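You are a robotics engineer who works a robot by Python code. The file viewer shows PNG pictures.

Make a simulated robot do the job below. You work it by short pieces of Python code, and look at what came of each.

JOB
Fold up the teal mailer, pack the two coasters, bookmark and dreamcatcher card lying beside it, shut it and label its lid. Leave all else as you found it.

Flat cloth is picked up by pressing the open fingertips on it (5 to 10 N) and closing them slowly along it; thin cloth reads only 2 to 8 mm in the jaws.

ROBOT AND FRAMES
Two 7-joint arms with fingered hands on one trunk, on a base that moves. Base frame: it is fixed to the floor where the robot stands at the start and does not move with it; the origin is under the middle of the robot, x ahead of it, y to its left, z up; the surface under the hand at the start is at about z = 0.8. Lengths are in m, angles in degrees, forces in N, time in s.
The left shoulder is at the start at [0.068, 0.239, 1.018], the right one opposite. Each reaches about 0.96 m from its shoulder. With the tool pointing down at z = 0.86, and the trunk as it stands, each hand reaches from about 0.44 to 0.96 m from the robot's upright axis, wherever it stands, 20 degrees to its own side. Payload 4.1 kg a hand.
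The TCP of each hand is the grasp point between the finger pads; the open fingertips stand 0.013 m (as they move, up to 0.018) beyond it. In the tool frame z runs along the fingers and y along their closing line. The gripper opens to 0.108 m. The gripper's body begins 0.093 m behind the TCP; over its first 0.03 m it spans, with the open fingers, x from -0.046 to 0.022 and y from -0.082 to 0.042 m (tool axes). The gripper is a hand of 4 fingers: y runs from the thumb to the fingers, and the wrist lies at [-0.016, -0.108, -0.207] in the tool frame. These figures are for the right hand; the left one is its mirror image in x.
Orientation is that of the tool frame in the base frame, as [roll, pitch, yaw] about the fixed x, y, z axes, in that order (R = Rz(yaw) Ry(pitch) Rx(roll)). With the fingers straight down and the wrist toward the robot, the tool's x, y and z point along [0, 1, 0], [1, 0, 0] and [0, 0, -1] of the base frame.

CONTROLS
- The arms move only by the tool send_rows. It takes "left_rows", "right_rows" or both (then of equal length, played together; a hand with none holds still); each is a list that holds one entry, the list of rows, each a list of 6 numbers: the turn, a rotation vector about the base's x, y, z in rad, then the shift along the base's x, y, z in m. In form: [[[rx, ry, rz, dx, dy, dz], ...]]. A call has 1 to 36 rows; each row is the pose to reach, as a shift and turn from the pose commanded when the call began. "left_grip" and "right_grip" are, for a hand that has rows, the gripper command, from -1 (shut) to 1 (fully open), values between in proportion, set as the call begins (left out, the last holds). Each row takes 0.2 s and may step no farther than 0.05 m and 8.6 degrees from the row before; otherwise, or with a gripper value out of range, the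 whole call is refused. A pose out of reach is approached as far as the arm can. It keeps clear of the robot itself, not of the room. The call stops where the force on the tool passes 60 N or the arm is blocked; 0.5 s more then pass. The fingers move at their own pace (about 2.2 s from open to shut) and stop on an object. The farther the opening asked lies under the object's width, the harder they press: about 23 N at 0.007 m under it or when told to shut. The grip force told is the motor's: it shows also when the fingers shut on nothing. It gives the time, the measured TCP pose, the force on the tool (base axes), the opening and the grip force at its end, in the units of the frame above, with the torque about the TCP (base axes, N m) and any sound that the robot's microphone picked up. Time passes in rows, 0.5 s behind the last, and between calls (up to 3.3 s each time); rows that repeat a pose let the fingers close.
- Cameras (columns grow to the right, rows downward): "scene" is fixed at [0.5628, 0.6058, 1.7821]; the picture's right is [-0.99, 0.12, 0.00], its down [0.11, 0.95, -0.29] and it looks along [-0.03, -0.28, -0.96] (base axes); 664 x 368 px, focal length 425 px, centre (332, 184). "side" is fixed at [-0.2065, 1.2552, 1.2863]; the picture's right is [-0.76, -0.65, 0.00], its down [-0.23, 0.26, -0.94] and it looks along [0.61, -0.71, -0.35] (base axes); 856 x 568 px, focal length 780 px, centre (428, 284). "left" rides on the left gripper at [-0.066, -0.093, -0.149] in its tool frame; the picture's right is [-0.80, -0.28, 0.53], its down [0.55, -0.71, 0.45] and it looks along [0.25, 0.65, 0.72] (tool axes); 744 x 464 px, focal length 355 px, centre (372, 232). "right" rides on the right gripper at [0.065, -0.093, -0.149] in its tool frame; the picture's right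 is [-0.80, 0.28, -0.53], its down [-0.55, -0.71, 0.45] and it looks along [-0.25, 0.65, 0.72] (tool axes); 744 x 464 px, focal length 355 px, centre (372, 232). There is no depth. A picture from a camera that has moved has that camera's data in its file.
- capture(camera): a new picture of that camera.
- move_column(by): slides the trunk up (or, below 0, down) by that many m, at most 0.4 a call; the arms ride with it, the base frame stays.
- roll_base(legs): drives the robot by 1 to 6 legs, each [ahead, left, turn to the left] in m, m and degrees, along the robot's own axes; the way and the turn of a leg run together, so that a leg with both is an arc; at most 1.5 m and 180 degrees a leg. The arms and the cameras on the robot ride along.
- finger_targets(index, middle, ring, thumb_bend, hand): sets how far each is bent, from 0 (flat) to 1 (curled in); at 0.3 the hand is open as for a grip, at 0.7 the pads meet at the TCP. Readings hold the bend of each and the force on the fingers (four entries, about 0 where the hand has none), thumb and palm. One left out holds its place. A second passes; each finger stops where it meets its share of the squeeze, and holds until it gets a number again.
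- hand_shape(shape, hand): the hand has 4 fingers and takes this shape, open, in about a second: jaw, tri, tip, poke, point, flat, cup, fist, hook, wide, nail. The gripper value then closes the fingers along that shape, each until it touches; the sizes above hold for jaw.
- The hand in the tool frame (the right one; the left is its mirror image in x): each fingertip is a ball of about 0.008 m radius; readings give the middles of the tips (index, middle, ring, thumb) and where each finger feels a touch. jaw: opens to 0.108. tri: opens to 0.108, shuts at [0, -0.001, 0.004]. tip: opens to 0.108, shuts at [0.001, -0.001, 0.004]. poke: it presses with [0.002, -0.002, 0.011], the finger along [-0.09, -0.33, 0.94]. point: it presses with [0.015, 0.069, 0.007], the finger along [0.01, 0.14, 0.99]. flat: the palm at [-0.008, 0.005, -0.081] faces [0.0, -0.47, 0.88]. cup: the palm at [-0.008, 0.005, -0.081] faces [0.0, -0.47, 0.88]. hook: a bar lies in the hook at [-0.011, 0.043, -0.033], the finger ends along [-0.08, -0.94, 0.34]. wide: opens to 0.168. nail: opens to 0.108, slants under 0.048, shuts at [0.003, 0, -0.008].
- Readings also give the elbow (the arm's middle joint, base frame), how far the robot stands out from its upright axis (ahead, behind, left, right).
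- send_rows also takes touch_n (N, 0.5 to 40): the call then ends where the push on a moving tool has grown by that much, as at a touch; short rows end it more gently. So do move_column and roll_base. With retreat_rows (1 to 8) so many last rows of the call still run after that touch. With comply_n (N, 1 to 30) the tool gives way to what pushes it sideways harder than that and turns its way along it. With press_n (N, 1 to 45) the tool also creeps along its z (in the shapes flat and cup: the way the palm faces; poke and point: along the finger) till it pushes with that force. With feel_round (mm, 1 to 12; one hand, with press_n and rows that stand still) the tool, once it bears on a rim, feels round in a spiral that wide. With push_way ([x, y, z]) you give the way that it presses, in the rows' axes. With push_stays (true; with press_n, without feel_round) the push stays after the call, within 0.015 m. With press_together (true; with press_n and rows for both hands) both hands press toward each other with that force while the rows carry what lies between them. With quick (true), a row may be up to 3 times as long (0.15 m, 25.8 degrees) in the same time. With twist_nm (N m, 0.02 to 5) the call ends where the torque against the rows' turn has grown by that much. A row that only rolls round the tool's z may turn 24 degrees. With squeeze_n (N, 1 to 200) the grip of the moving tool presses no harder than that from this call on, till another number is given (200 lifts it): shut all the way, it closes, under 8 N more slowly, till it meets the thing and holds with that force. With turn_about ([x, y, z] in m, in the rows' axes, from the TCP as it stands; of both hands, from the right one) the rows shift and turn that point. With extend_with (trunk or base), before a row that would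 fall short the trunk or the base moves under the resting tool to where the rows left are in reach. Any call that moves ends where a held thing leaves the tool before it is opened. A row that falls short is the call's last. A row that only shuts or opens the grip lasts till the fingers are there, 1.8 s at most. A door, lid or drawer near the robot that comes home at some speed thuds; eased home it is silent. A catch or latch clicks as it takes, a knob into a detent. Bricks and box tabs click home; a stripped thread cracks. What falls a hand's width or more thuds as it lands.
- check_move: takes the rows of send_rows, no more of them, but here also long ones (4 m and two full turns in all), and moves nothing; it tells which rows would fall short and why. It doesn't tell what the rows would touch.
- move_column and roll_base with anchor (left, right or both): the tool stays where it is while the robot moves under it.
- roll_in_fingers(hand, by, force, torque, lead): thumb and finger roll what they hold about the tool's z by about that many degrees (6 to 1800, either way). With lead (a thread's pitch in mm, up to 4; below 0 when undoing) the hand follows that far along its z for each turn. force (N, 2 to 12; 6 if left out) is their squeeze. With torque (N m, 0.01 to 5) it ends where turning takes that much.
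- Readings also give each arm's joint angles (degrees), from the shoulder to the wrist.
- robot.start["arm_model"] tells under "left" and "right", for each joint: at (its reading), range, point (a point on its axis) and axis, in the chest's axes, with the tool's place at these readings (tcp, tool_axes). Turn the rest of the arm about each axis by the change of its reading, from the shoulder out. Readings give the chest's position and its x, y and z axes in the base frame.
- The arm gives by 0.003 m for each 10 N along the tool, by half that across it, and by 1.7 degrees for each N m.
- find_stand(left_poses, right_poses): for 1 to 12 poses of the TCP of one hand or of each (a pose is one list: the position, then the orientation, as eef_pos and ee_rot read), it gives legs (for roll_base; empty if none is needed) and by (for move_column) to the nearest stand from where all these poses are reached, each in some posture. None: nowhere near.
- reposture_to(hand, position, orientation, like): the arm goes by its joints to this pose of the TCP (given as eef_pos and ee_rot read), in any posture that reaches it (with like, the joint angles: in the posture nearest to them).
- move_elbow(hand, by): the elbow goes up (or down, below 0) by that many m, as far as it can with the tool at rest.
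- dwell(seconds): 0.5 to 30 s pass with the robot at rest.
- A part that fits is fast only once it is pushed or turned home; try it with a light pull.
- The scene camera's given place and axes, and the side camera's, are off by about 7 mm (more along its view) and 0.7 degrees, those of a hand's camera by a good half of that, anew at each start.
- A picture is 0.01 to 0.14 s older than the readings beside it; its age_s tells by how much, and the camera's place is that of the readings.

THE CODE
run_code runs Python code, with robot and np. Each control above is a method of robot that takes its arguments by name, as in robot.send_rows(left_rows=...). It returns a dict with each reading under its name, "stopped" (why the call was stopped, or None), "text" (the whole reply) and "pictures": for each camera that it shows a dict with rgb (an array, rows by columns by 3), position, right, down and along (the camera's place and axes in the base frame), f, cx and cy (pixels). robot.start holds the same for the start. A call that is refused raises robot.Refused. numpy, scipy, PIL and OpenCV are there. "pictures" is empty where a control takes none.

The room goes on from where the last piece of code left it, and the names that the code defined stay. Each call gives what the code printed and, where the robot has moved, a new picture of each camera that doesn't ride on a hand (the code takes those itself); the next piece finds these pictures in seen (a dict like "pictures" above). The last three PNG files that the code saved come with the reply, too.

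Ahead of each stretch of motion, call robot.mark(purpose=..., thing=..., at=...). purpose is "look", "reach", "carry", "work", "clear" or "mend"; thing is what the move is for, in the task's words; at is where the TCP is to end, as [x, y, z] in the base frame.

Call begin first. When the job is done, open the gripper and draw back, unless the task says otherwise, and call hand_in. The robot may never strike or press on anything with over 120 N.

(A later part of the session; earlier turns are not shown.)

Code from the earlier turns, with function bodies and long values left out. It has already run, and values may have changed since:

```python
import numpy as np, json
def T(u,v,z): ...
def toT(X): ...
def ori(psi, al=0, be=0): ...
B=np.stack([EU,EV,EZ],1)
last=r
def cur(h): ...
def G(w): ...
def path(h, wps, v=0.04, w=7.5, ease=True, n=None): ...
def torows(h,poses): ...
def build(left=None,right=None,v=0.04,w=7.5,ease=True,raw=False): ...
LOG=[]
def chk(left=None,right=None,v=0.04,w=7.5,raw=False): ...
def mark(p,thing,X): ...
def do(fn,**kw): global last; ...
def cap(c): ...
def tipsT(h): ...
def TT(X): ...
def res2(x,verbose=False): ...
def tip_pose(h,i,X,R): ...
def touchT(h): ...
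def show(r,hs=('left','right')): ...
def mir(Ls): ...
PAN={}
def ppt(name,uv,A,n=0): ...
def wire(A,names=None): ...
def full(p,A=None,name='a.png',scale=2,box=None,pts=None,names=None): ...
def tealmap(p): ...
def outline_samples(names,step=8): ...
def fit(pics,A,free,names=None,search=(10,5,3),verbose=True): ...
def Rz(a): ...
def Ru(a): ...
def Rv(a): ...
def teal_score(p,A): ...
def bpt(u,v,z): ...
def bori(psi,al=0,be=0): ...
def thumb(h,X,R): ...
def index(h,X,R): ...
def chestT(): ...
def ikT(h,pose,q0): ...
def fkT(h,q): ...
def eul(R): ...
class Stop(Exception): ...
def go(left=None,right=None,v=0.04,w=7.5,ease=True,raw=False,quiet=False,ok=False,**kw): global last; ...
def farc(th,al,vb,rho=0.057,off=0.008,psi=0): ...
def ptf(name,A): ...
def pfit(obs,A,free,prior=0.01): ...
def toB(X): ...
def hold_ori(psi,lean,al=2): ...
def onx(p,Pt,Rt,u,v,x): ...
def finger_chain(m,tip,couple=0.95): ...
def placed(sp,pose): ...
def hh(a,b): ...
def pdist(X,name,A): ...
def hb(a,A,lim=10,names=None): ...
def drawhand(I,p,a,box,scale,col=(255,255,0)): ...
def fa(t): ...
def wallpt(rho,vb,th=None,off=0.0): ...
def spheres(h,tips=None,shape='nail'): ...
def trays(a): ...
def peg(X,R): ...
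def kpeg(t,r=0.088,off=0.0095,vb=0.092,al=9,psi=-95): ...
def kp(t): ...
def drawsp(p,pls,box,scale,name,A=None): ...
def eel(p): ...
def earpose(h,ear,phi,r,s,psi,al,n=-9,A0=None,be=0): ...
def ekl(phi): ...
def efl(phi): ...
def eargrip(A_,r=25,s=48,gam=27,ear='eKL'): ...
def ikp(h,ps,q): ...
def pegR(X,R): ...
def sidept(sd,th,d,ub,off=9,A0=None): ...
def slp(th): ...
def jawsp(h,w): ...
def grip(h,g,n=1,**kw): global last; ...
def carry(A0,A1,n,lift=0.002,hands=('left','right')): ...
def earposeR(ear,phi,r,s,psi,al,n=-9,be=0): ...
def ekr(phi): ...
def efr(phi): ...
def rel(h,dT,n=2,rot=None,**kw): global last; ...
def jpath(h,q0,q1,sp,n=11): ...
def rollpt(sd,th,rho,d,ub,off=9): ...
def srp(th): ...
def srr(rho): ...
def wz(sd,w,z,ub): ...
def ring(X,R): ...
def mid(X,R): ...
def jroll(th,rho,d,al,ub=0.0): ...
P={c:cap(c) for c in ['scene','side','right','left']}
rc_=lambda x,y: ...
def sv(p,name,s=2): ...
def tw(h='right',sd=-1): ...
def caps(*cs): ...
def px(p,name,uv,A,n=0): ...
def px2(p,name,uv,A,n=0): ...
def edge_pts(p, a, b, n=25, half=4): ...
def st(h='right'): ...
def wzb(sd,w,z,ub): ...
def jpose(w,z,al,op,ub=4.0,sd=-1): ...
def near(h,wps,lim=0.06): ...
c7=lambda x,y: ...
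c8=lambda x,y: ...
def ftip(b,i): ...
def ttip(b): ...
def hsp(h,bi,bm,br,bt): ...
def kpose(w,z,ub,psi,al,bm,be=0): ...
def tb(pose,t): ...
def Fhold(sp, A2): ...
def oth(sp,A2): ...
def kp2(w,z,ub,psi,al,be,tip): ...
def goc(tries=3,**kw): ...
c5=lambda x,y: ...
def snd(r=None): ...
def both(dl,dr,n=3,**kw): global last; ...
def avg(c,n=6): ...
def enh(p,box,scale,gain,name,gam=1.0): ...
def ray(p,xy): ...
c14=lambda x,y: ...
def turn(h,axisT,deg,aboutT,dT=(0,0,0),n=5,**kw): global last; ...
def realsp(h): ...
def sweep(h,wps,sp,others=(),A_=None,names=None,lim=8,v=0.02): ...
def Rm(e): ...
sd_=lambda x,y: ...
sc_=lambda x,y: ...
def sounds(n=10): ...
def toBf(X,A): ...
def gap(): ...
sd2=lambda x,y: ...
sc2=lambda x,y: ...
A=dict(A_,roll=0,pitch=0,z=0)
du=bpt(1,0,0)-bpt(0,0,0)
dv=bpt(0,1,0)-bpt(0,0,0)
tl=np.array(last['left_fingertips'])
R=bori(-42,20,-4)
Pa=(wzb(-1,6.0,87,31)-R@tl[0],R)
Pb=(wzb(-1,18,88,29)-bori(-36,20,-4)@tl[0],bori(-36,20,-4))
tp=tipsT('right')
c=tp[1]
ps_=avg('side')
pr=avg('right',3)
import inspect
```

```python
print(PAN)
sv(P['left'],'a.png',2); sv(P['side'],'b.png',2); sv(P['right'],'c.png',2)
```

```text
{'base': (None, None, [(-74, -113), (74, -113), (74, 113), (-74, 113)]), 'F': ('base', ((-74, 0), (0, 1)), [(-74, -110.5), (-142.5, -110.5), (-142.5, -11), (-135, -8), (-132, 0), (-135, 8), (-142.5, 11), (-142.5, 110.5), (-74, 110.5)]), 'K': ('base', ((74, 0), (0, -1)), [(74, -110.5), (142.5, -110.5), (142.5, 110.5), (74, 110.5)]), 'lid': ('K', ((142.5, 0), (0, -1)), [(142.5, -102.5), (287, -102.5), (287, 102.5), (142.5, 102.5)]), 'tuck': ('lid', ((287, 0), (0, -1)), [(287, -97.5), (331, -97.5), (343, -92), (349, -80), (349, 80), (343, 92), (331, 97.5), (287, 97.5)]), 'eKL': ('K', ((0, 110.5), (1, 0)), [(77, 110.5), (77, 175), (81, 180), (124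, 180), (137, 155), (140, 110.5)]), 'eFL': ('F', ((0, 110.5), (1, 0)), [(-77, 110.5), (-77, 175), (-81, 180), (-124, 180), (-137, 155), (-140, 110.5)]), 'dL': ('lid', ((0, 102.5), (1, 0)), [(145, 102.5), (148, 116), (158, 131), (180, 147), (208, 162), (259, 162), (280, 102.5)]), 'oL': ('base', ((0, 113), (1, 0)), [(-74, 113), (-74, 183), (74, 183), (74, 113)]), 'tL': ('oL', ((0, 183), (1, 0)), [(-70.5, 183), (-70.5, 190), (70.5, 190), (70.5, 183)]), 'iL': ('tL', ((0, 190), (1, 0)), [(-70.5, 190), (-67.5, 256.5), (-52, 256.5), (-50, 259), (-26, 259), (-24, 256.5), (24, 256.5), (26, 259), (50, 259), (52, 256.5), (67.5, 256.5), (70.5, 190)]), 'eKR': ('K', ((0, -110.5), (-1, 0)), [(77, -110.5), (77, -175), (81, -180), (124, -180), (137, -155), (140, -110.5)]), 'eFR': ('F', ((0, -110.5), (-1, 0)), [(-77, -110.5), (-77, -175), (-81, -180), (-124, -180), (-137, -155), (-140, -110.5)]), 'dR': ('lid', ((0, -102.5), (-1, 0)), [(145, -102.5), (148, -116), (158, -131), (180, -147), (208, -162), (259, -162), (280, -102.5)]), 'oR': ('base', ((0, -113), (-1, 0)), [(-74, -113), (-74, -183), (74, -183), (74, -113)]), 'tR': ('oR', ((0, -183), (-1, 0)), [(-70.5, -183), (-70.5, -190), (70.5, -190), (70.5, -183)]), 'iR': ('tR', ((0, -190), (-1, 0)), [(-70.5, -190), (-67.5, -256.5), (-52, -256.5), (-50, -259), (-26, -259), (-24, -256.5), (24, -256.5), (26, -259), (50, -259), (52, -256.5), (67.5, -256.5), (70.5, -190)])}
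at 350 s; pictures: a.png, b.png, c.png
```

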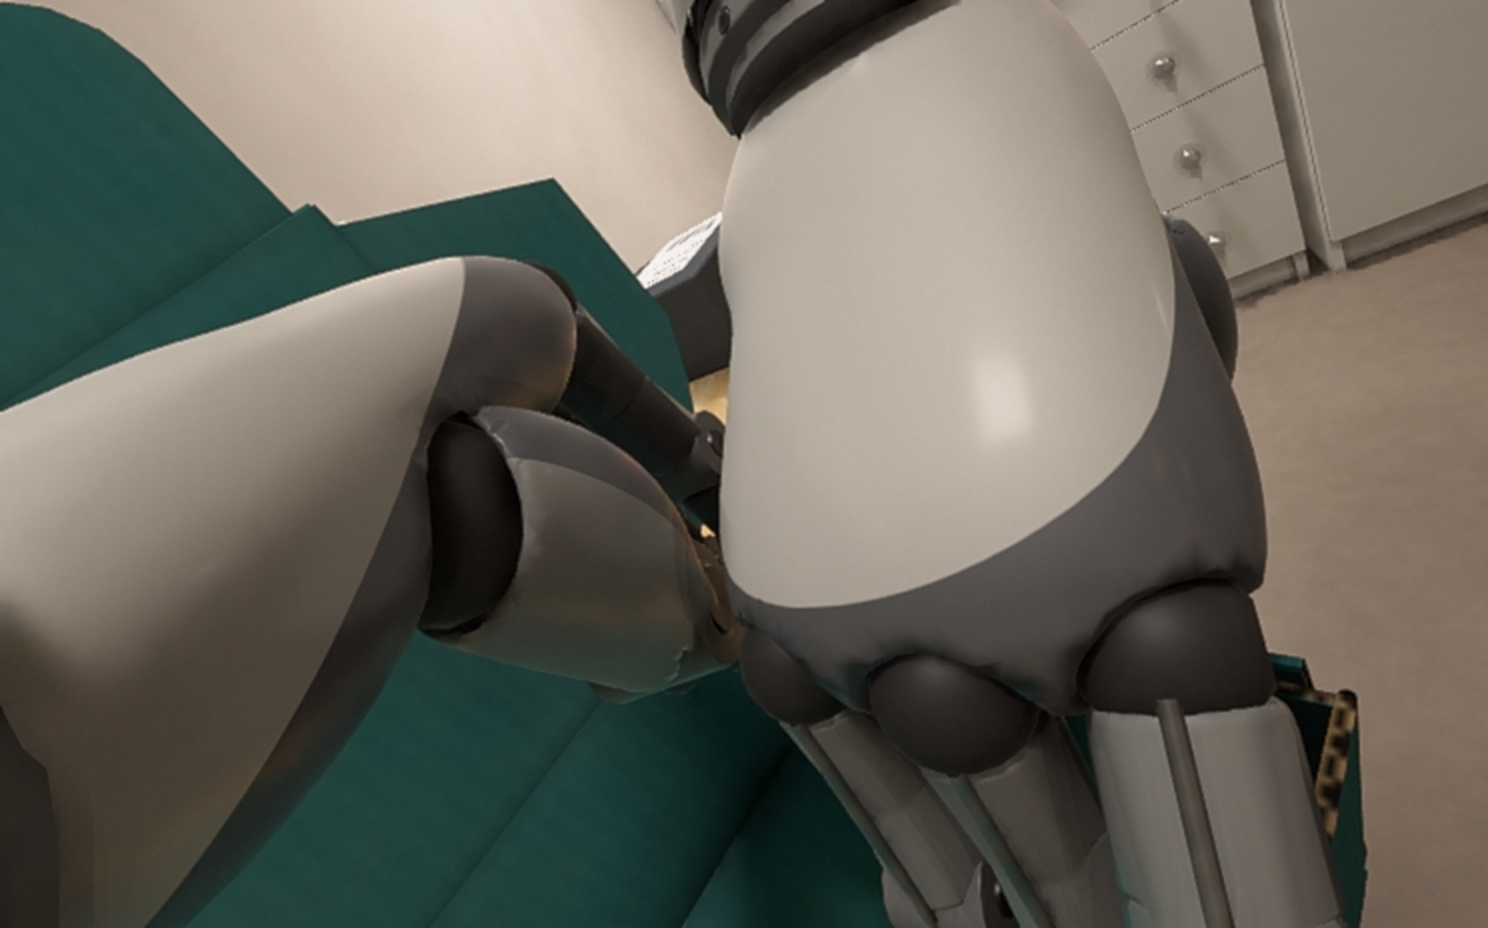

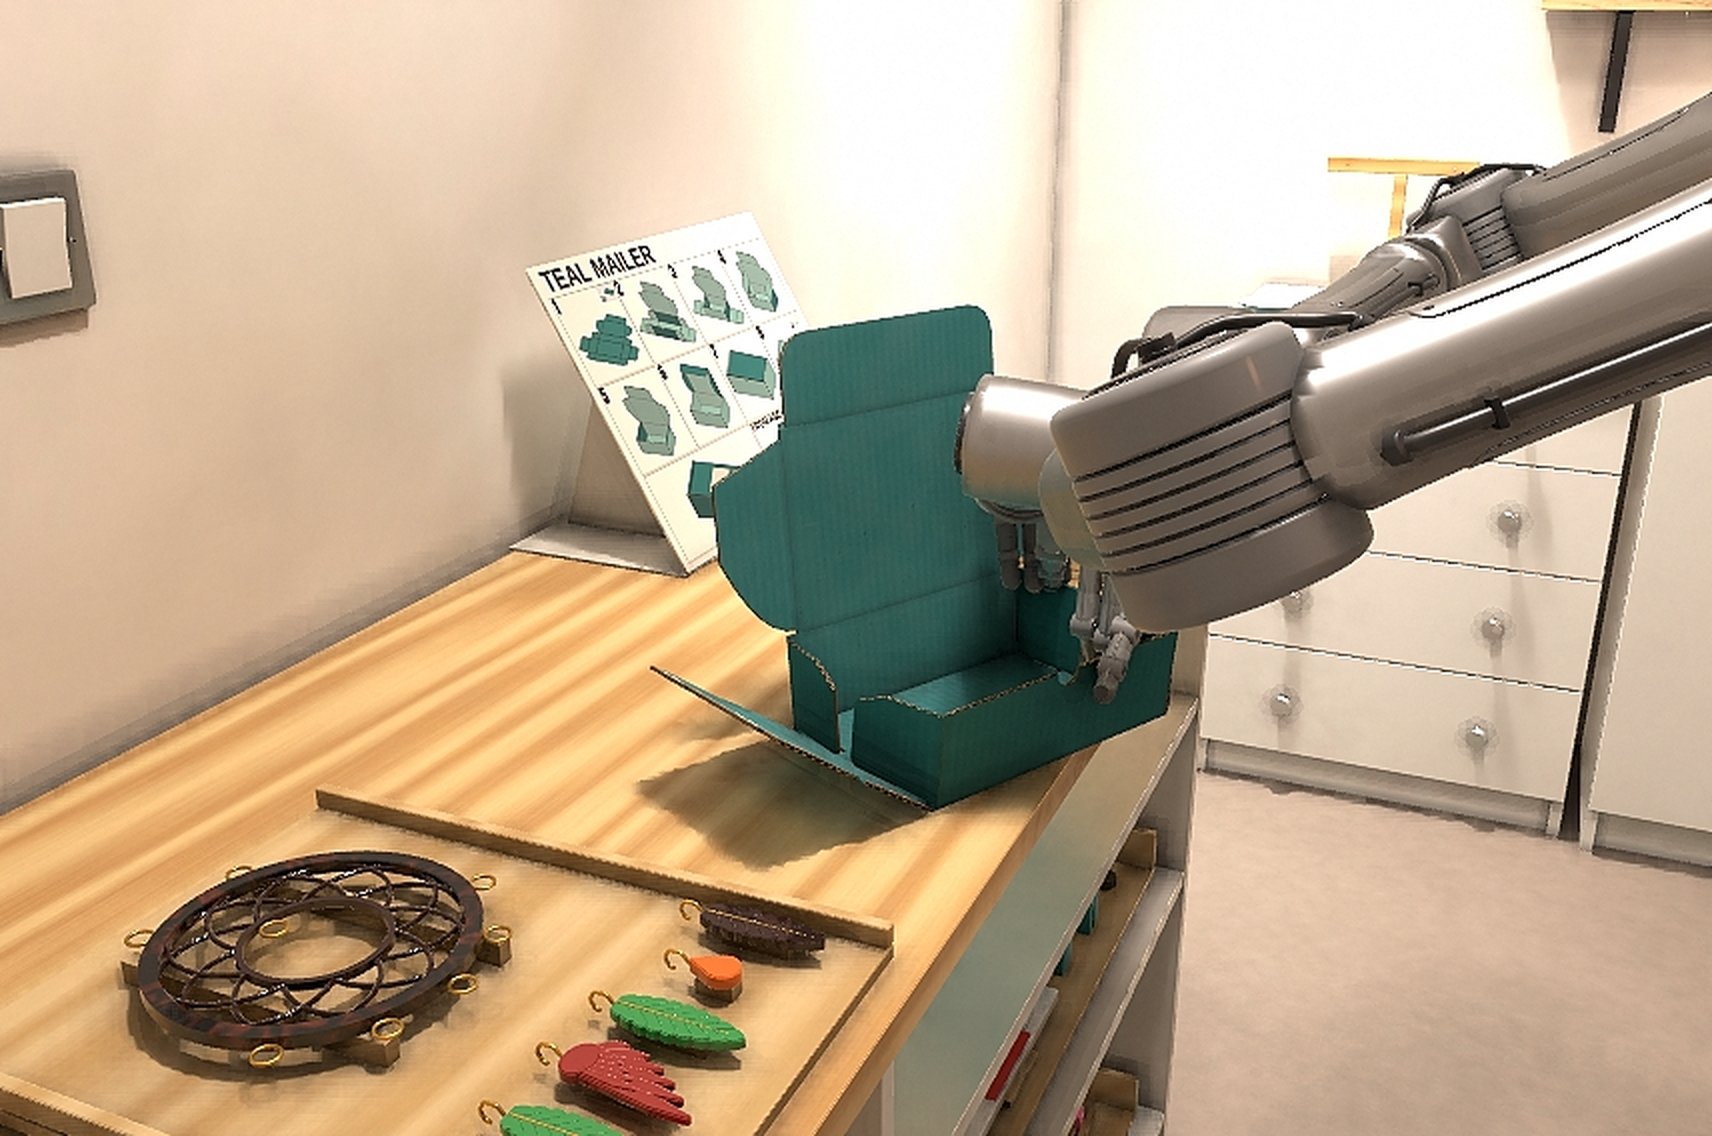

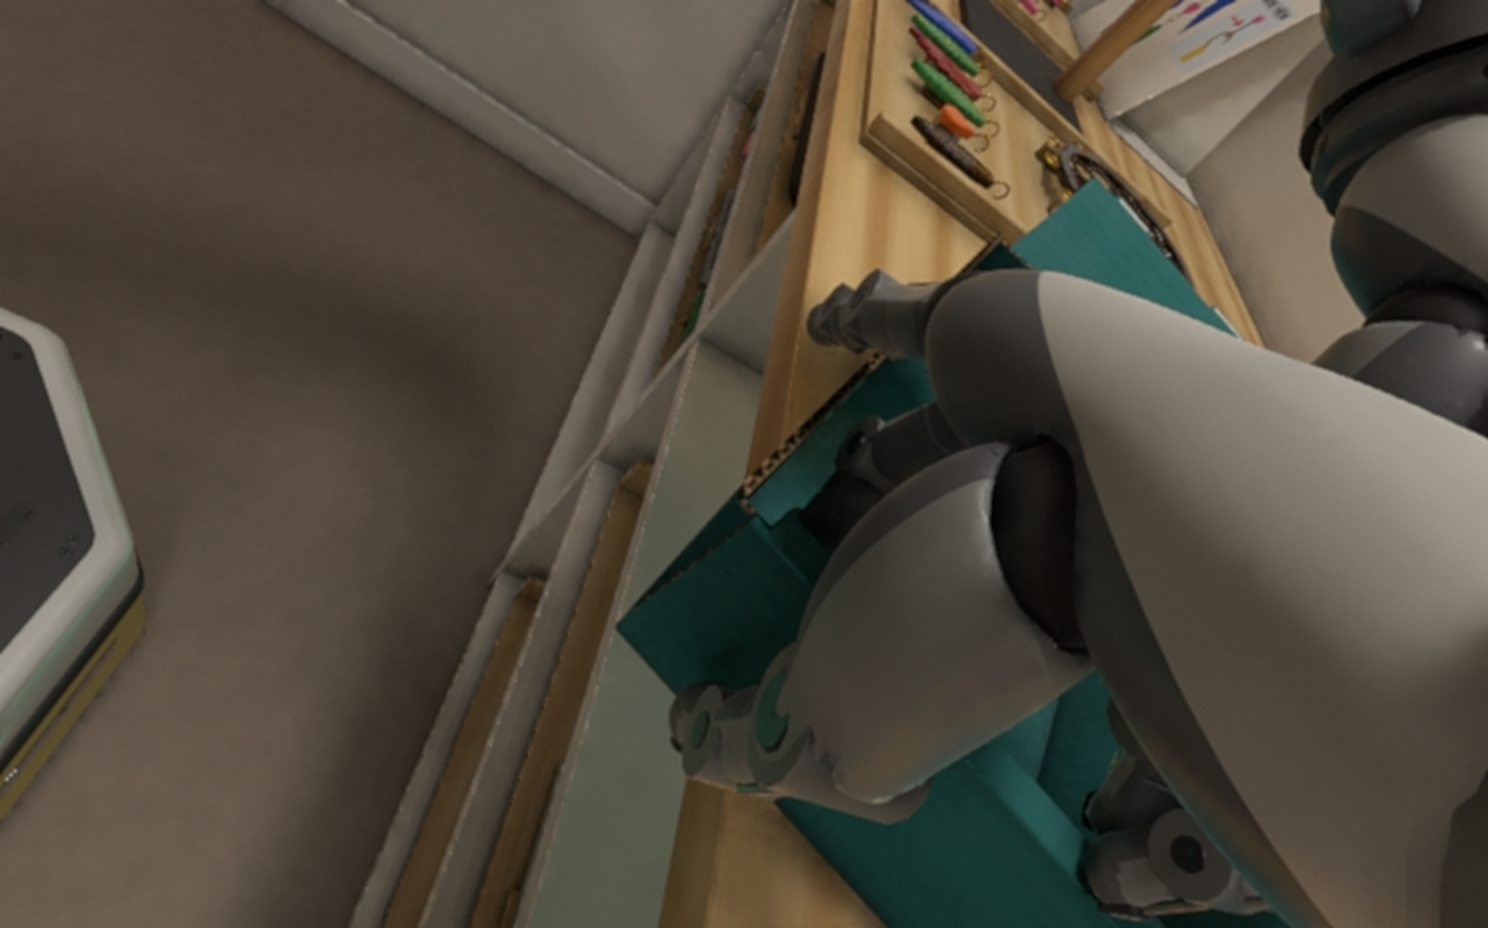

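```python
p0=avg('side');enh(p0,(485,275,575,365),12,2.5,'a.png')
X,R=cur('left');print(X,last['left_contact_force'])
mark('clear','teal mailer right wall',X+[0,0,0.012])
rel('left',(0,0,0.022),n=3)
p1=avg('side');enh(p1,(485,275,575,365),12,2.5,'b.png')
st('right');st('left');print(last['text'][:1500])
```

```text
[-0.10574643 -0.08626238  0.8803    ] [-0.3, -0.5, 20.9]
t 355.0 stopped: None
  left T [-104.9  -82.9  892.8] rot [159.8, 4.0, 35.9] F [ 0.2  1.1 -0.4] w 0.0 ff [0.0, 0.0, 0.0, 0.0, 0.1, 0.0] q [59.7, 36.7, -78.7, 100.9, 57.4, -21.6, 14.3]
  right T [-187.3  -56.1  832.8] rot [178.0, 0.1, -171.5] F [0.3 0.7 0.4] w 0.1109 ff [0.2, 1.1, 0.1, 0.0, 0.3, 0.0] q [48.5, 47.1, -70.5, 114.2, 66.1, -44.9, -9.4]
     touch T [None, [-179.9, -52.9, 827.5], None, None]
ff [0.2, 1.1, 0.1, 0.0, 0.3, 0.0] F [0.1, 0.8, 0.4] w 0.1109 [[np.float64(-101.2), np.float64(-20.4), np.float64(54.3)], [np.float64(-51.8), np.float64(-94.1), np.float64(27.9)], [np.float64(-35.1), np.float64(-88.4), np.float64(32.6)], [np.float64(-45.8), np.float64(-130.7), np.float64(27.6)]]
ff [0.0, 0.0, 0.0, 0.0, 0.1, 0.0] F [-0.1, 1.1, -0.4] w 0.0 [[np.float64(29.1), np.float64(-105.1), np.float64(89.5)], [np.float64(34.4), np.float64(-83.2), np.float64(88.7)], [np.float64(48.9), np.float64(-72.3), np.float64(92.3)], [np.float64(27.6), np.float64(-92.9), np.float64(89.9)]]
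time: 355.0
left_eef_pos: [0.3878, 0.3419, 0.8928]
left_ee_rot: [159.8, 4.0, 35.9]
left_contact_force: [-0.1, 1.1, -0.4]
left_wrist_torque: [-0.02, 0.02, 0.01]
left_gripper_width: 0.0
left_gripper_force: 9.5
left_shape: jaw
left_bend: [0.66, 0.72, 0.71, 0.7]
left_finger forces: [0.0, 0.0, 0.0, 0.0, 0.1, 0.0]
left_fingertips: [[-0.01, 0.0086, 0.0064], [0.0098, -0.0012, 0.0021], [0.0273, 0.0038, -0.0012], [-0.002, 0.0002, 0.0023]]
left_joint angles: [59.7, 36.7, -78.7, 100.9, 57.4, -21.6, 14.3]
left_elbow: [0.0597, 0.7306, 1.1214]
right_eef_pos: [0.3012, 0.3436, 0.8328]
right_ee_rot: [178.0, 0.1, -171.5]
right_contact_force: [0.1, 0.8, 0.4]
right_wrist_torque: [0.01, 0.01, -0.02]
right_gripper_width: 0.1109
right_gripper_force: 0.6
right_shape: fingers
right_bend: [0.06, 0.68, 0.68, 0.51]
right_finger forces: [0.2, 1.1, 0.1, 0.0, 0.3, 0.0]
right_fingertips: [[0.011, 0.0976, -0.0191], [-0.0092, 0.0103, 0.0043], [-0.0269, 0.0099, -0.0004], [-0.0019, -0.026, 0.0033]]
right_touch: [-, [-0.0069, 0.0041, 0.0055], -, -]
right_joint angles: [48.5, 47.1, -70.5, 114.2, 66.1, -44.9, -9.4]
right_elbow: [0.2477, -0.0964, 1.0974]
left joints allow a turn about the tool's z of: [0.0, -100.0]
trunk travel left (down, up): [-0.76, 0.18]
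robot x, y, heading: [-0.2237, 0.2426, 16.9]
stands out: [0.664, 0.289, 0.45, 0.528]
chest position: [-0.2171, 0.244, 1.2522]
chest axes: [[0.9574, 0.2889, -0.0042], [-0.2889, 0.9574, 0.0003], [0.0041, 0.0009, 1.0]]
at 355 s; pictures: scene, side, a.png, b.png
```

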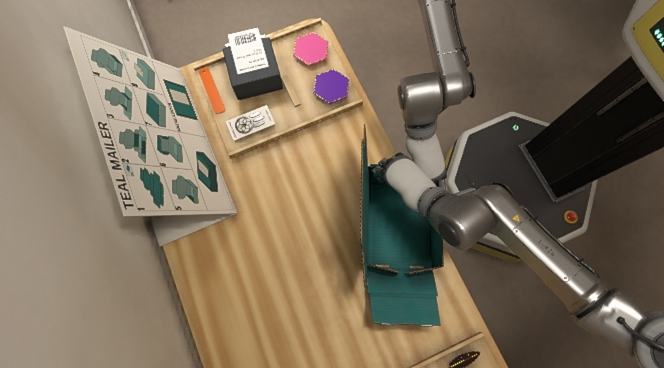

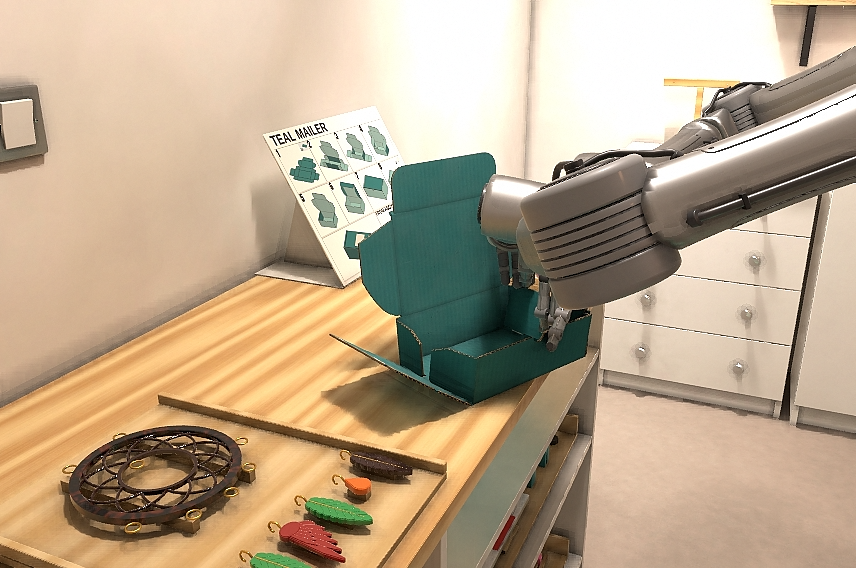

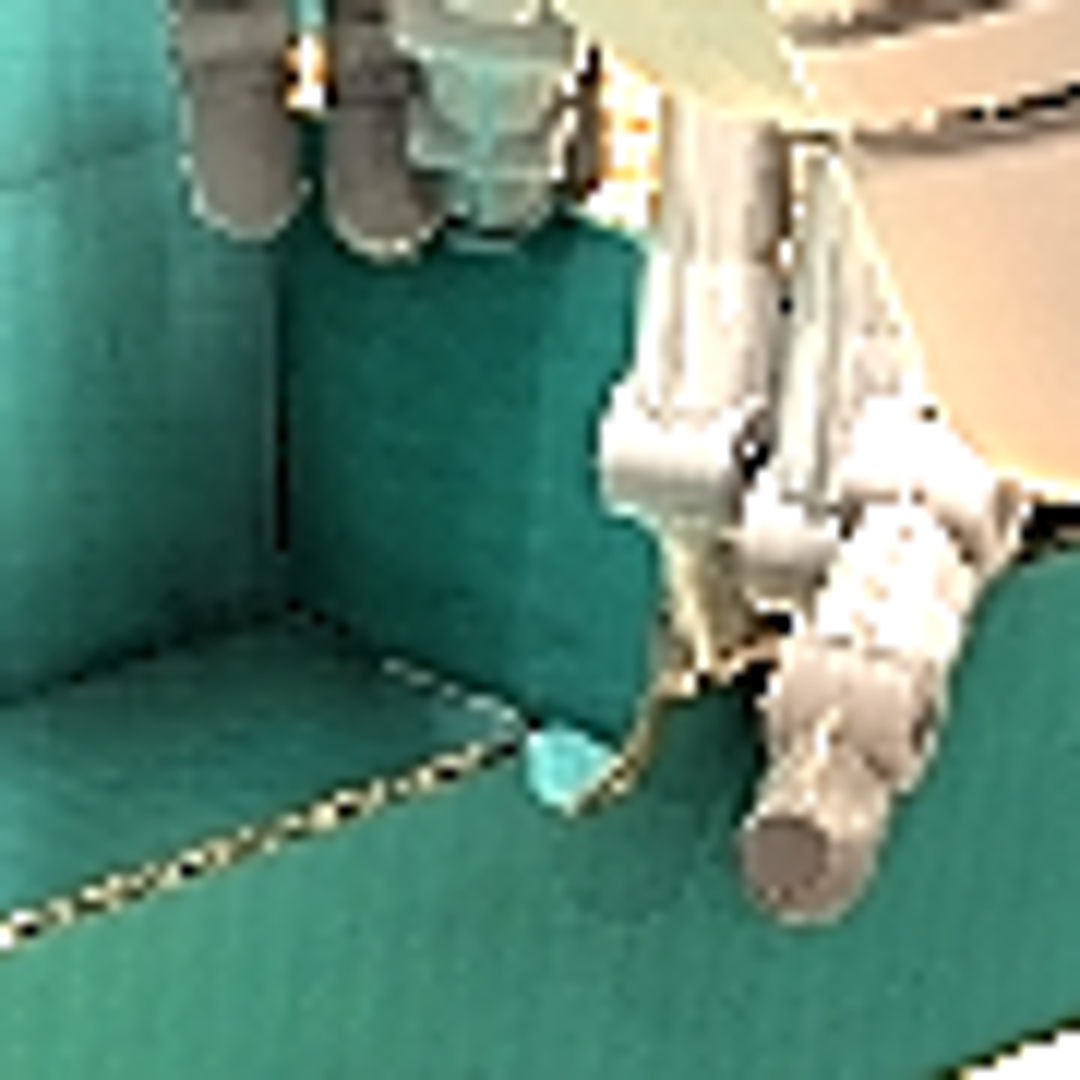

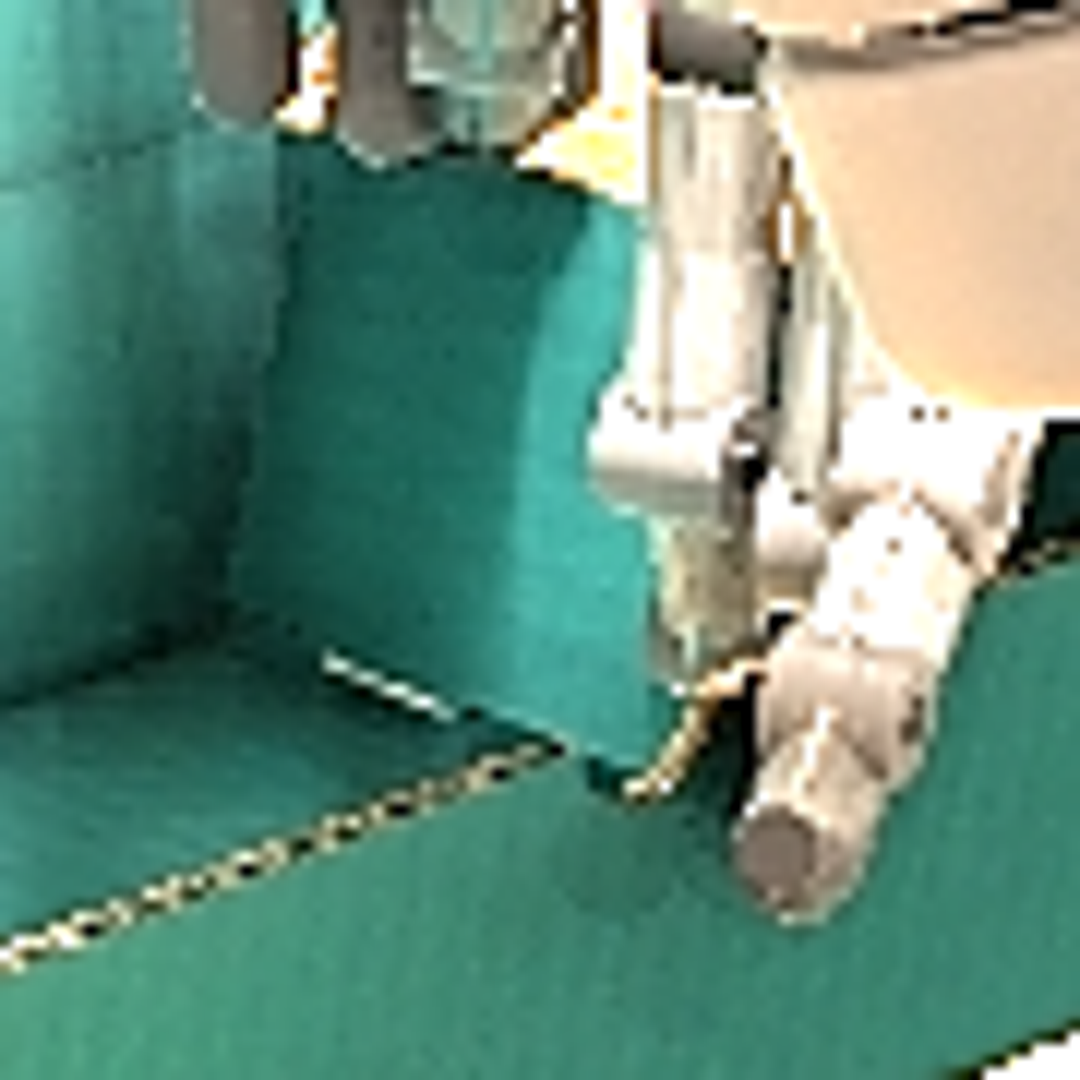

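```python
keys=set()
for r in LOG: keys|=set(r.keys())
print(sorted(keys))
for i,r in enumerate(LOG):
    for h in ('right',):
        ff=r.get(h+'_finger forces')
        if ff and ff[4]>2 and max(ff[:3])>1:
            tp=np.array(r[h+'_fingertips']);tc=r.get(h+'_touch')
            print(i,r['time'],r[h+'_shape'],ff,'z',r[h+'_eef_pos'][2],'gap',np.round((tp[:3,1]-tp[3,1])*1000,1),[None if (t is None or isinstance(t,str)) else list(np.round(np.array(t)*1000,1).astype(float)) for t in tc] if tc else None,'L',r['left_contact_force'])
```

```text
loat64(2.2)]] L [-6.3, 3.2, 24.3]
127 270.7 fingers [1.1, 2.5, 0.1, 0.0, 2.3, 0.0] z 0.8391 gap [72.7 32.7 30.1] [[np.float64(1.8), np.float64(51.1), np.float64(-24.9)], [np.float64(-6.9), np.float64(12.3), np.float64(8.1)], None, [np.float64(-2.1), np.float64(-9.0), np.float64(2.4)]] L [-4.3, 1.7, 25.7]
128 272.0 fingers [0.1, 4.0, 7.5, 0.0, 9.1, 0.1] z 0.8373 gap [75.5 28.2 19.6] [None, [np.float64(-7.4), np.float64(8.4), np.float64(7.8)], [np.float64(-23.5), np.float64(-0.3), np.float64(2.0)], [np.float64(-2.9), np.float64(-10.7), np.float64(3.2)]] L [-5.5, 1.6, 25.4]
129 273.2 fingers [0.1, 7.2, 1.4, 0.0, 3.0, 0.0] z 0.8351 gap [76.7 29.4 21.2] [None, [np.float64(-7.7), np.float64(8.3), np.float64(8.4)], [np.float64(-26.3), np.float64(-1.7), np.float64(-2.5)], [np.float64(-2.8), np.float64(-10.9), np.float64(4.1)]] L [-3.1, 0.9, 25.2]
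130 274.5 fingers [0.1, 5.1, 1.7, 0.0, 4.5, 0.0] z 0.8356 gap [76.4 27.6 20.6] [None, [np.float64(-6.6), np.float64(6.8), np.float64(7.3)], [np.float64(-26.2), np.float64(-2.5), np.float64(-3.0)], [np.float64(-2.5), np.float64(-9.9), np.float64(3.5)]] L [-0.4, -1.9, 0.6]
131 275.6 fingers [0.1, 5.9, 1.1, 0.0, 4.7, 0.0] z 0.8356 gap [76.4 28.2 20.2] [None, [np.float64(-7.2), np.float64(6.4), np.float64(7.9)], [np.float64(-25.8), np.float64(-3.3), np.float64(-3.9)], [np.float64(-2.7), np.float64(-10.6), np.float64(4.0)]] L [-0.5, -2.3, 0.4]
132 276.5 fingers [0.0, 5.2, 0.9, 0.0, 3.9, 0.0] z 0.8337 gap [78.3 27.7 21. ] [None, [np.float64(-7.0), np.float64(7.1), np.float64(6.2)], [np.float64(-23.6), np.float64(-2.2), np.float64(-1.4)], [np.float64(-2.0), np.float64(-11.0), np.float64(2.1)]] L [-1.2, -1.1, -0.1]
133 278.0 fingers [0.2, 8.0, 4.4, 0.1, 12.6, 0.1] z 0.8347 gap [76.  24.6 16.7] [None, [np.float64(-5.5), np.float64(4.4), np.float64(6.9)], [np.float64(-26.6), np.float64(-5.0), np.float64(-3.1)], [np.float64(-1.9), np.float64(-10.4), np.float64(5.1)]] L [0.5, -1.4, -0.8]
134 279.3 fingers [0.1, 7.1, 8.7, 0.0, 17.6, 0.1] z 0.8347 gap [74.6 23.1 13.2] [None, [np.float64(-8.6), np.float64(4.9), np.float64(4.7)], [np.float64(-29.6), np.float64(-5.2), np.float64(-4.5)], [np.float64(-1.9), np.float64(-9.7), np.float64(4.1)]] L [0.9, 1.3, -0.1]
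138 285.4 fingers [5.9, 5.0, 7.0, 0.0, 17.3, 0.1] z 0.8194 gap [93.4 23.4 16.8] [[np.float64(3.9), np.float64(49.3), np.float64(-50.8)], [np.float64(-8.2), np.float64(6.7), np.float64(2.5)], [np.float64(-24.6), np.float64(0.4), np.float64(-1.7)], [np.float64(-1.4), np.float64(-6.6), np.float64(3.1)]] L [1.8, 1.8, 0.5]
139 286.4 fingers [1.9, 8.8, 6.4, 0.0, 16.5, 0.0] z 0.8191 gap [99.3 21.2 11.6] [[np.float64(2.9), np.float64(52.4), np.float64(-51.3)], [np.float64(-5.5), np.float64(8.0), np.float64(5.4)], [np.float64(-27.7), np.float64(-1.7), np.float64(-5.8)], [np.float64(-0.9), np.float64(-3.6), np.float64(3.0)]] L [1.6, 3.1, 1.1]
140 287.9 fingers [2.8, 9.8, 6.3, 0.0, 15.4, 0.1] z 0.8178 gap [111.2  20.6   8.5] [[np.float64(4.2), np.float64(54.2), np.float64(-60.3)], [np.float64(-5.0), np.float64(6.6), np.float64(6.3)], [np.float64(-27.9), np.float64(-4.7), np.float64(-5.0)], [np.float64(-0.8), np.float64(-3.8), np.float64(2.1)]] L [1.4, 2.7, 0.3]
141 289.2 fingers [14.2, 19.6, 7.0, 0.0, 13.7, 0.0] z 0.818 gap [107.4  18.8   6.3] [[np.float64(5.5), np.float64(49.0), np.float64(-62.7)], [np.float64(-2.4), np.float64(48.2), np.float64(-33.4)], [np.float64(-27.4), np.float64(-5.6), np.float64(-3.5)], [np.float64(-1.1), np.float64(-3.8), np.float64(1.4)]] L [3.2, 3.4, -0.4]
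142 290.6 fingers [0.0, 6.3, 10.4, 0.0, 17.4, 0.0] z 0.8173 gap [103.7  17.5   6.8] [None, [np.float64(-5.8), np.float64(4.9), np.float64(3.5)], [np.float64(-29.0), np.float64(-5.0), np.float64(-8.5)], [np.float64(-0.7), np.float64(-2.9), np.float64(2.6)]] L [2.0, 1.1, 0.1]
143 292.3 fingers [0.0, 12.4, 7.5, 0.0, 17.8, 0.0] z 0.8172 gap [102.1  18.5   6.1] [None, [np.float64(-6.2), np.float64(5.0), np.float64(4.3)], [np.float64(-28.6), np.float64(-6.6), np.float64(-9.1)], [np.float64(-1.1), np.float64(-3.2), np.float64(1.6)]] L [1.1, 0.3, 0.2]
144 293.8 fingers [1.7, 12.7, 7.3, 0.0, 17.2, 0.0] z 0.8169 gap [107.8  18.5   4.6] [[np.float64(2.5), np.float64(54.0), np.float64(-56.1)], [np.float64(-6.2), np.float64(5.3), np.float64(4.6)], [np.float64(-27.6), np.float64(-7.3), np.float64(-7.4)], [np.float64(-1.6), np.float64(-2.8), np.float64(1.8)]] L [-0.2, -0.5, 0.3]
145 295.9 fingers [1.1, 14.7, 10.1, 0.0, 20.0, 0.0] z 0.8168 gap [100.1  17.2   4.9] [[np.float64(4.1), np.float64(53.4), np.float64(-54.0)], [np.float64(-5.9), np.float64(5.8), np.float64(4.2)], [np.float64(-24.7), np.float64(-4.3), np.float64(-4.2)], [np.float64(-0.9), np.float64(-2.3), np.float64(1.7)]] L [0.0, 0.1, -0.3]
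146 302.9 fingers [1.1, 13.5, 10.5, 0.1, 20.0, 0.0] z 0.8168 gap [100.1  17.2   4.9] [[np.float64(3.7), np.float64(53.5), np.float64(-53.8)], [np.float64(-6.0), np.float64(5.4), np.float64(4.3)], [np.float64(-24.6), np.float64(-4.6), np.float64(-3.9)], [np.float64(-1.6), np.float64(-2.1), np.float64(1.7)]] L [-0.2, -0.4, -0.2]
147 305.5 fingers [0.4, 19.2, 6.2, 0.1, 21.7, 0.0] z 0.8177 gap [101.9  17.2   5.8] [None, [np.float64(-6.5), np.float64(5.3), np.float64(4.6)], [np.float64(-25.4), np.float64(-5.5), np.float64(-5.1)], [np.float64(-1.0), np.float64(-1.9), np.float64(1.8)]] L [1.3, 4.1, 20.7]
150 309.5 fingers [0.0, 6.7, 0.2, 0.0, 9.9, 0.0] z 0.8277 gap [108.   27.1  20.9] [None, [np.float64(-6.5), np.float64(8.8), np.float64(6.3)], None, [np.float64(-1.2), np.float64(-7.0), np.float64(2.7)]] L [-1.1, 2.6, 20.8]
151 310.0 fingers [0.0, 8.3, 0.5, 0.0, 9.8, 0.0] z 0.8274 gap [106.6  25.9  20.5] [None, [np.float64(-7.7), np.float64(8.5), np.float64(5.8)], [np.float64(-24.8), np.float64(2.3), np.float64(1.6)], [np.float64(-1.3), np.float64(-6.4), np.float64(2.5)]] L [-2.0, 1.6, 19.1]
152 310.8 fingers [0.0, 7.4, 6.7, 0.1, 15.8, 0.1] z 0.8276 gap [106.6  24.6  18.2] [None, [np.float64(-7.8), np.float64(8.6), np.float64(6.1)], [np.float64(-26.1), np.float64(0.7), np.float64(0.0)], [np.float64(-0.7), np.float64(-5.3), np.float64(4.3)]] L [-0.9, 1.2, 19.9]
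153 311.8 fingers [0.0, 7.3, 6.6, 0.0, 15.7, 0.0] z 0.8276 gap [106.6  24.6  18.2] [None, [np.float64(-8.5), np.float64(7.6), np.float64(6.0)], [np.float64(-26.6), np.float64(1.4), np.float64(-0.4)], [np.float64(-0.6), np.float64(-6.3), np.float64(4.3)]] L [-1.1, 1.3, 20.2]
154 312.9 fingers [0.1, 6.4, 5.6, 0.0, 12.3, 0.0] z 0.8283 gap [106.2  24.2  17.8] [None, [np.float64(-7.7), np.float64(8.5), np.float64(5.8)], [np.float64(-25.9), np.float64(0.9), np.float64(0.6)], [np.float64(-1.2), np.float64(-6.1), np.float64(3.6)]] L [-3.8, 2.2, 19.1]
155 314.5 fingers [0.1, 9.7, 1.7, 0.0, 10.7, 0.0] z 0.8281 gap [99.6 15.9  5.5] [None, [np.float64(-8.8), np.float64(7.5), np.float64(3.6)], [np.float64(-24.2), np.float64(-3.9), np.float64(-2.3)], [np.float64(-1.9), np.float64(0.5), np.float64(1.6)]] L [0.5, -0.4, -0.6]
156 317.3 fingers [0.0, 10.0, 1.8, 0.1, 10.9, 0.0] z 0.828 gap [99.6 15.9  5.5] [None, [np.float64(-8.9), np.float64(7.1), np.float64(3.2)], [np.float64(-24.1), np.float64(-4.6), np.float64(-2.8)], [np.float64(-2.0), np.float64(-0.5), np.float64(2.0)]] L [0.0, 0.2, -0.2]
157 329.9 fingers [0.0, 10.0, 1.8, 0.0, 11.3, 0.0] z 0.828 gap [99.6 15.9  5.5] [None, [np.float64(-8.7), np.float64(7.4), np.float64(4.5)], [np.float64(-24.1), np.float64(-4.2), np.float64(-2.0)], [np.float64(-1.6), np.float64(0.1), np.float64(2.7)]] L [-0.9, -0.2, -0.3]
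158 331.8 fingers [0.0, 10.1, 1.8, 0.1, 11.1, 0.1] z 0.8279 gap [99.6 15.9  5.5] [None, [np.float64(-8.8), np.float64(6.9), np.float64(3.4)], [np.float64(-23.9), np.float64(-3.7), np.float64(-3.1)], [np.float64(-1.0), np.float64(-0.5), np.float64(2.4)]] L [0.2, 0.9, 1.8]
159 334.7 fingers [0.0, 10.9, 1.9, 0.0, 10.7, 0.0] z 0.8279 gap [99.6 16.2  5.5] [None, [np.float64(-9.0), np.float64(6.9), np.float64(3.9)], [np.float64(-23.8), np.float64(-2.7), np.float64(-2.9)], [np.float64(-2.6), np.float64(0.0), np.float64(1.9)]] L [1.7, 0.1, 18.8]
at 355 s; pictures: none, as the robot has not moved
```

```python
print(sorted(keys))
def tipsL(r,h):
    p=toT(r[h+'_eef_pos']);R=B.T@Rm(r[h+'_ee_rot']);return p+np.array(r[h+'_fingertips'])@R.T,p,R
f=lambda x:[round(float(a),1) for a in x]
for i in range(120,len(LOG)):
    r=LOG[i]
    if r['left_contact_force'][2]>4:
        t,p,R=tipsL(r,'left');tc=r.get('left_touch')
        tcs=[f((p+R@np.array(x))*1000) for x in tc if x is not None and not isinstance(x,str)] if tc else None
        print(i,r['time'],'F',r['left_contact_force'],r['left_finger forces'],'idx',f(t[0]*1000),'touch',tcs)
print([ (i,r['time']) for i,r in enumerate(LOG) if 'click' in r['text'] or 'sound' in r['text'] or 'heard' in r['text']])
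```

```text
['chest axes', 'chest position', "left joints allow a turn about the tool's z of", 'left_bend', 'left_contact_force', 'left_ee_rot', 'left_eef_pos', 'left_elbow', 'left_finger forces', 'left_fingertips', 'left_gripper_force', 'left_gripper_width', 'left_joint angles', 'left_mean force', 'left_shape', 'left_still pressing with', 'left_touch', 'left_wrist_torque', 'pictures', 'right hand out of reach, approached as far as the arm can', "right joints allow a turn about the tool's z of", 'right_bend', 'right_contact_force', 'right_ee_rot', 'right_eef_pos', 'right_elbow', 'right_finger forces', 'right_fingertips', 'right_gripper_force', 'right_gripper_width', 'right_joint angles', 'right_mean force', 'right_shape', 'right_still pressing with', 'right_touch', 'right_wrist_torque', 'robot x, y, heading', 'stands out', 'stopped', 'stopped in row 3 (left hand)', 'stopped in row 3 (right hand)', 'stopped in row 4 (right hand)', 'stopped in row 5 (right hand)', 'stopped in row 6 (left hand)', 'stopped in row 6 (right hand)', 'stopped in row 8 (right hand)', 'stopped in row 9 (left hand)', 'stopped in row 9 (right hand)', 'text', 'time', 'trunk travel left (down, up)']
120 261.6 F [-5.3, 1.3, 25.6] [32.1, 1.7, 5.2, 0.1, 23.5, 0.0] idx [-72.5, 100.9, 813.9] touch [[-73.7, 101.4, 810.2], [-64.3, 110.6, 823.5], [-39.1, 81.2, 868.3], [-71.2, 109.9, 817.1]]
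121 263.4 F [-5.3, 1.6, 25.7] [32.4, 1.6, 5.5, 0.0, 23.6, 0.0] idx [-72.4, 100.9, 813.9] touch [[-72.7, 101.5, 809.8], [-64.1, 111.5, 823.7], [-38.6, 81.1, 867.5], [-71.2, 109.1, 818.3]]
122 264.7 F [-6.0, 3.5, 25.6] [31.9, 1.6, 5.7, 0.0, 24.1, 0.1] idx [-72.5, 100.8, 813.8] touch [[-73.1, 101.1, 810.4], [-64.3, 111.2, 823.8], [-38.5, 82.1, 868.4], [-70.7, 109.3, 816.6]]
123 265.6 F [-5.7, 1.8, 24.8] [32.4, 1.7, 5.6, 0.1, 24.0, 0.0] idx [-72.5, 100.8, 813.8] touch [[-73.7, 101.5, 810.5], [-63.4, 111.1, 823.7], [-38.7, 81.0, 868.2], [-70.5, 109.6, 817.5]]
124 266.9 F [-6.4, 2.5, 26.4] [32.5, 1.6, 6.1, 0.0, 24.2, 0.0] idx [-72.4, 100.8, 813.8] touch [[-73.6, 101.5, 810.5], [-64.0, 110.4, 824.0], [-38.0, 81.6, 868.5], [-71.1, 108.7, 817.3]]
125 268.6 F [-6.0, 1.7, 25.2] [32.8, 1.6, 5.7, 0.1, 24.2, 0.1] idx [-72.4, 100.8, 813.8] touch [[-72.3, 101.4, 810.4], [-64.3, 111.0, 823.7], [-38.6, 81.4, 867.7], [-71.0, 109.5, 817.3]]
126 270.0 F [-6.3, 3.2, 24.3] [32.7, 1.6, 5.4, 0.0, 24.0, 0.1] idx [-72.4, 100.8, 813.8] touch [[-72.9, 101.5, 810.1], [-63.8, 110.3, 824.4], [-38.4, 81.7, 868.5], [-69.8, 109.4, 816.6]]
127 270.7 F [-4.3, 1.7, 25.7] [32.6, 1.8, 5.4, 0.0, 23.9, 0.0] idx [-72.4, 100.8, 813.8] touch [[-72.6, 101.4, 810.4], [-64.0, 110.8, 823.6], [-38.4, 81.1, 868.1], [-71.2, 109.4, 817.0]]
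128 272.0 F [-5.5, 1.6, 25.4] [33.1, 1.7, 4.4, 0.1, 23.8, 0.0] idx [-73.2, 101.8, 811.6] touch [[-74.6, 102.7, 807.8], [-65.1, 112.1, 821.4], [-52.1, 120.6, 830.7], [-72.0, 110.4, 814.8]]
129 273.2 F [-3.1, 0.9, 25.2] [33.1, 1.8, 3.8, 0.1, 23.5, 0.1] idx [-73.3, 101.9, 811.7] touch [[-73.2, 101.3, 808.4], [-65.0, 111.4, 821.3], [-52.1, 121.2, 830.4], [-72.3, 109.8, 815.3]]
147 305.5 F [1.3, 4.1, 20.7] [0.1, 0.0, 0.0, 0.0, 0.0, 0.0] idx [-108.7, -93.3, 877.5] touch None
148 306.8 F [-0.4, 2.1, 20.8] [0.1, 0.0, 0.0, 0.0, 34.3, 0.0] idx [-109.1, -95.0, 876.8] touch [[-107.1, -87.6, 876.9]]
149 308.6 F [-1.8, 3.2, 19.4] [0.0, 0.0, 0.0, 0.1, 34.6, 0.0] idx [-108.3, -89.7, 876.6] touch [[-106.2, -82.7, 876.1]]
150 309.5 F [-1.1, 2.6, 20.8] [0.0, 0.0, 0.0, 0.1, 34.2, 0.0] idx [-108.0, -88.4, 876.3] touch [[-106.2, -82.3, 874.7]]
151 310.0 F [-2.0, 1.6, 19.1] [0.1, 0.0, 0.1, 0.0, 33.0, 0.0] idx [-107.9, -88.3, 876.3] touch [[-106.1, -82.9, 875.0]]
152 310.8 F [-0.9, 1.2, 19.9] [0.0, 0.0, 0.0, 0.0, 34.3, 0.0] idx [-108.1, -88.4, 876.4] touch [[-106.6, -82.8, 876.0]]
153 311.8 F [-1.1, 1.3, 20.2] [0.0, 0.0, 0.0, 0.1, 34.3, 0.0] idx [-108.1, -88.4, 876.4] touch [[-107.1, -81.9, 875.6]]
154 312.9 F [-3.8, 2.2, 19.1] [0.0, 0.0, 0.0, 0.1, 35.0, 0.0] idx [-108.1, -88.6, 876.6] touch [[-106.4, -82.9, 875.7]]
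159 334.7 F [1.7, 0.1, 18.8] [22.8, 0.0, 0.1, 0.1, 0.0, 0.0] idx [-111.4, -99.3, 877.6] touch [[-109.0, -99.7, 874.3]]
160 340.9 F [-1.2, -0.1, 20.6] [23.5, 0.0, 0.0, 0.1, 0.0, 0.1] idx [-112.4, -99.9, 878.2] touch [[-109.6, -100.4, 874.3]]
161 342.5 F [-0.3, -0.5, 20.9] [22.8, 0.0, 0.0, 0.1, 0.0, 0.0] idx [-112.5, -99.8, 878.1] touch [[-109.7, -100.5, 874.1]]
[]
at 355 s; pictures: none, as the robot has not moved
```

```python
for i in range(60,120):
    r=LOG[i]
    if r['left_contact_force'][2]>8 and i%4==0:
        t,p,R=tipsL(r,'left');print(i,r['left_contact_force'],r['left_finger forces'],r['left_shape'],f(t[0]*1000),f(t[3]*1000))
Pold=dict(P)
enh(P['right'],(290,210,650,464),4,1.8,'a.png',0.8)
caps('right','left','scene')
enh(P['right'],(290,210,650,464),4,1.8,'b.png',0.8)
sv(P['left'],'c.png',2)
```

```text
76 [-3.5, -0.1, 20.5] [17.9, 4.0, 2.0, 0.0, 24.7, 0.0] jaw [-76.5, 94.9, 814.3] [-72.3, 107.9, 818.7]
80 [1.5, 11.4, 21.4] [23.2, 0.8, 0.0, 0.0, 30.6, 0.0] jaw [-71.0, 99.4, 813.1] [-66.6, 114.5, 817.4]
88 [0.0, 3.5, 22.1] [25.7, 3.0, 0.6, 0.1, 24.9, 0.0] jaw [-73.9, 96.8, 812.7] [-71.2, 112.1, 817.2]
92 [-0.7, 17.4, 21.8] [36.8, 0.0, 2.5, 0.0, 27.2, 0.1] jaw [-73.6, 108.3, 821.1] [-70.1, 123.0, 822.3]
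96 [2.4, 3.6, 22.9] [32.7, 0.7, 1.8, 0.1, 23.7, 0.1] jaw [-71.5, 98.7, 813.1] [-69.6, 114.4, 816.9]
104 [-4.6, 2.2, 19.9] [26.3, 2.2, 6.9, 0.1, 24.0, 0.0] jaw [-73.1, 100.2, 812.4] [-74.0, 116.2, 816.3]
116 [-5.9, 2.6, 23.5] [30.0, 1.9, 5.4, 0.0, 23.8, 0.0] jaw [-72.7, 101.1, 813.9] [-74.6, 115.1, 817.1]
at 355 s; pictures: a.png, b.png, c.png
```

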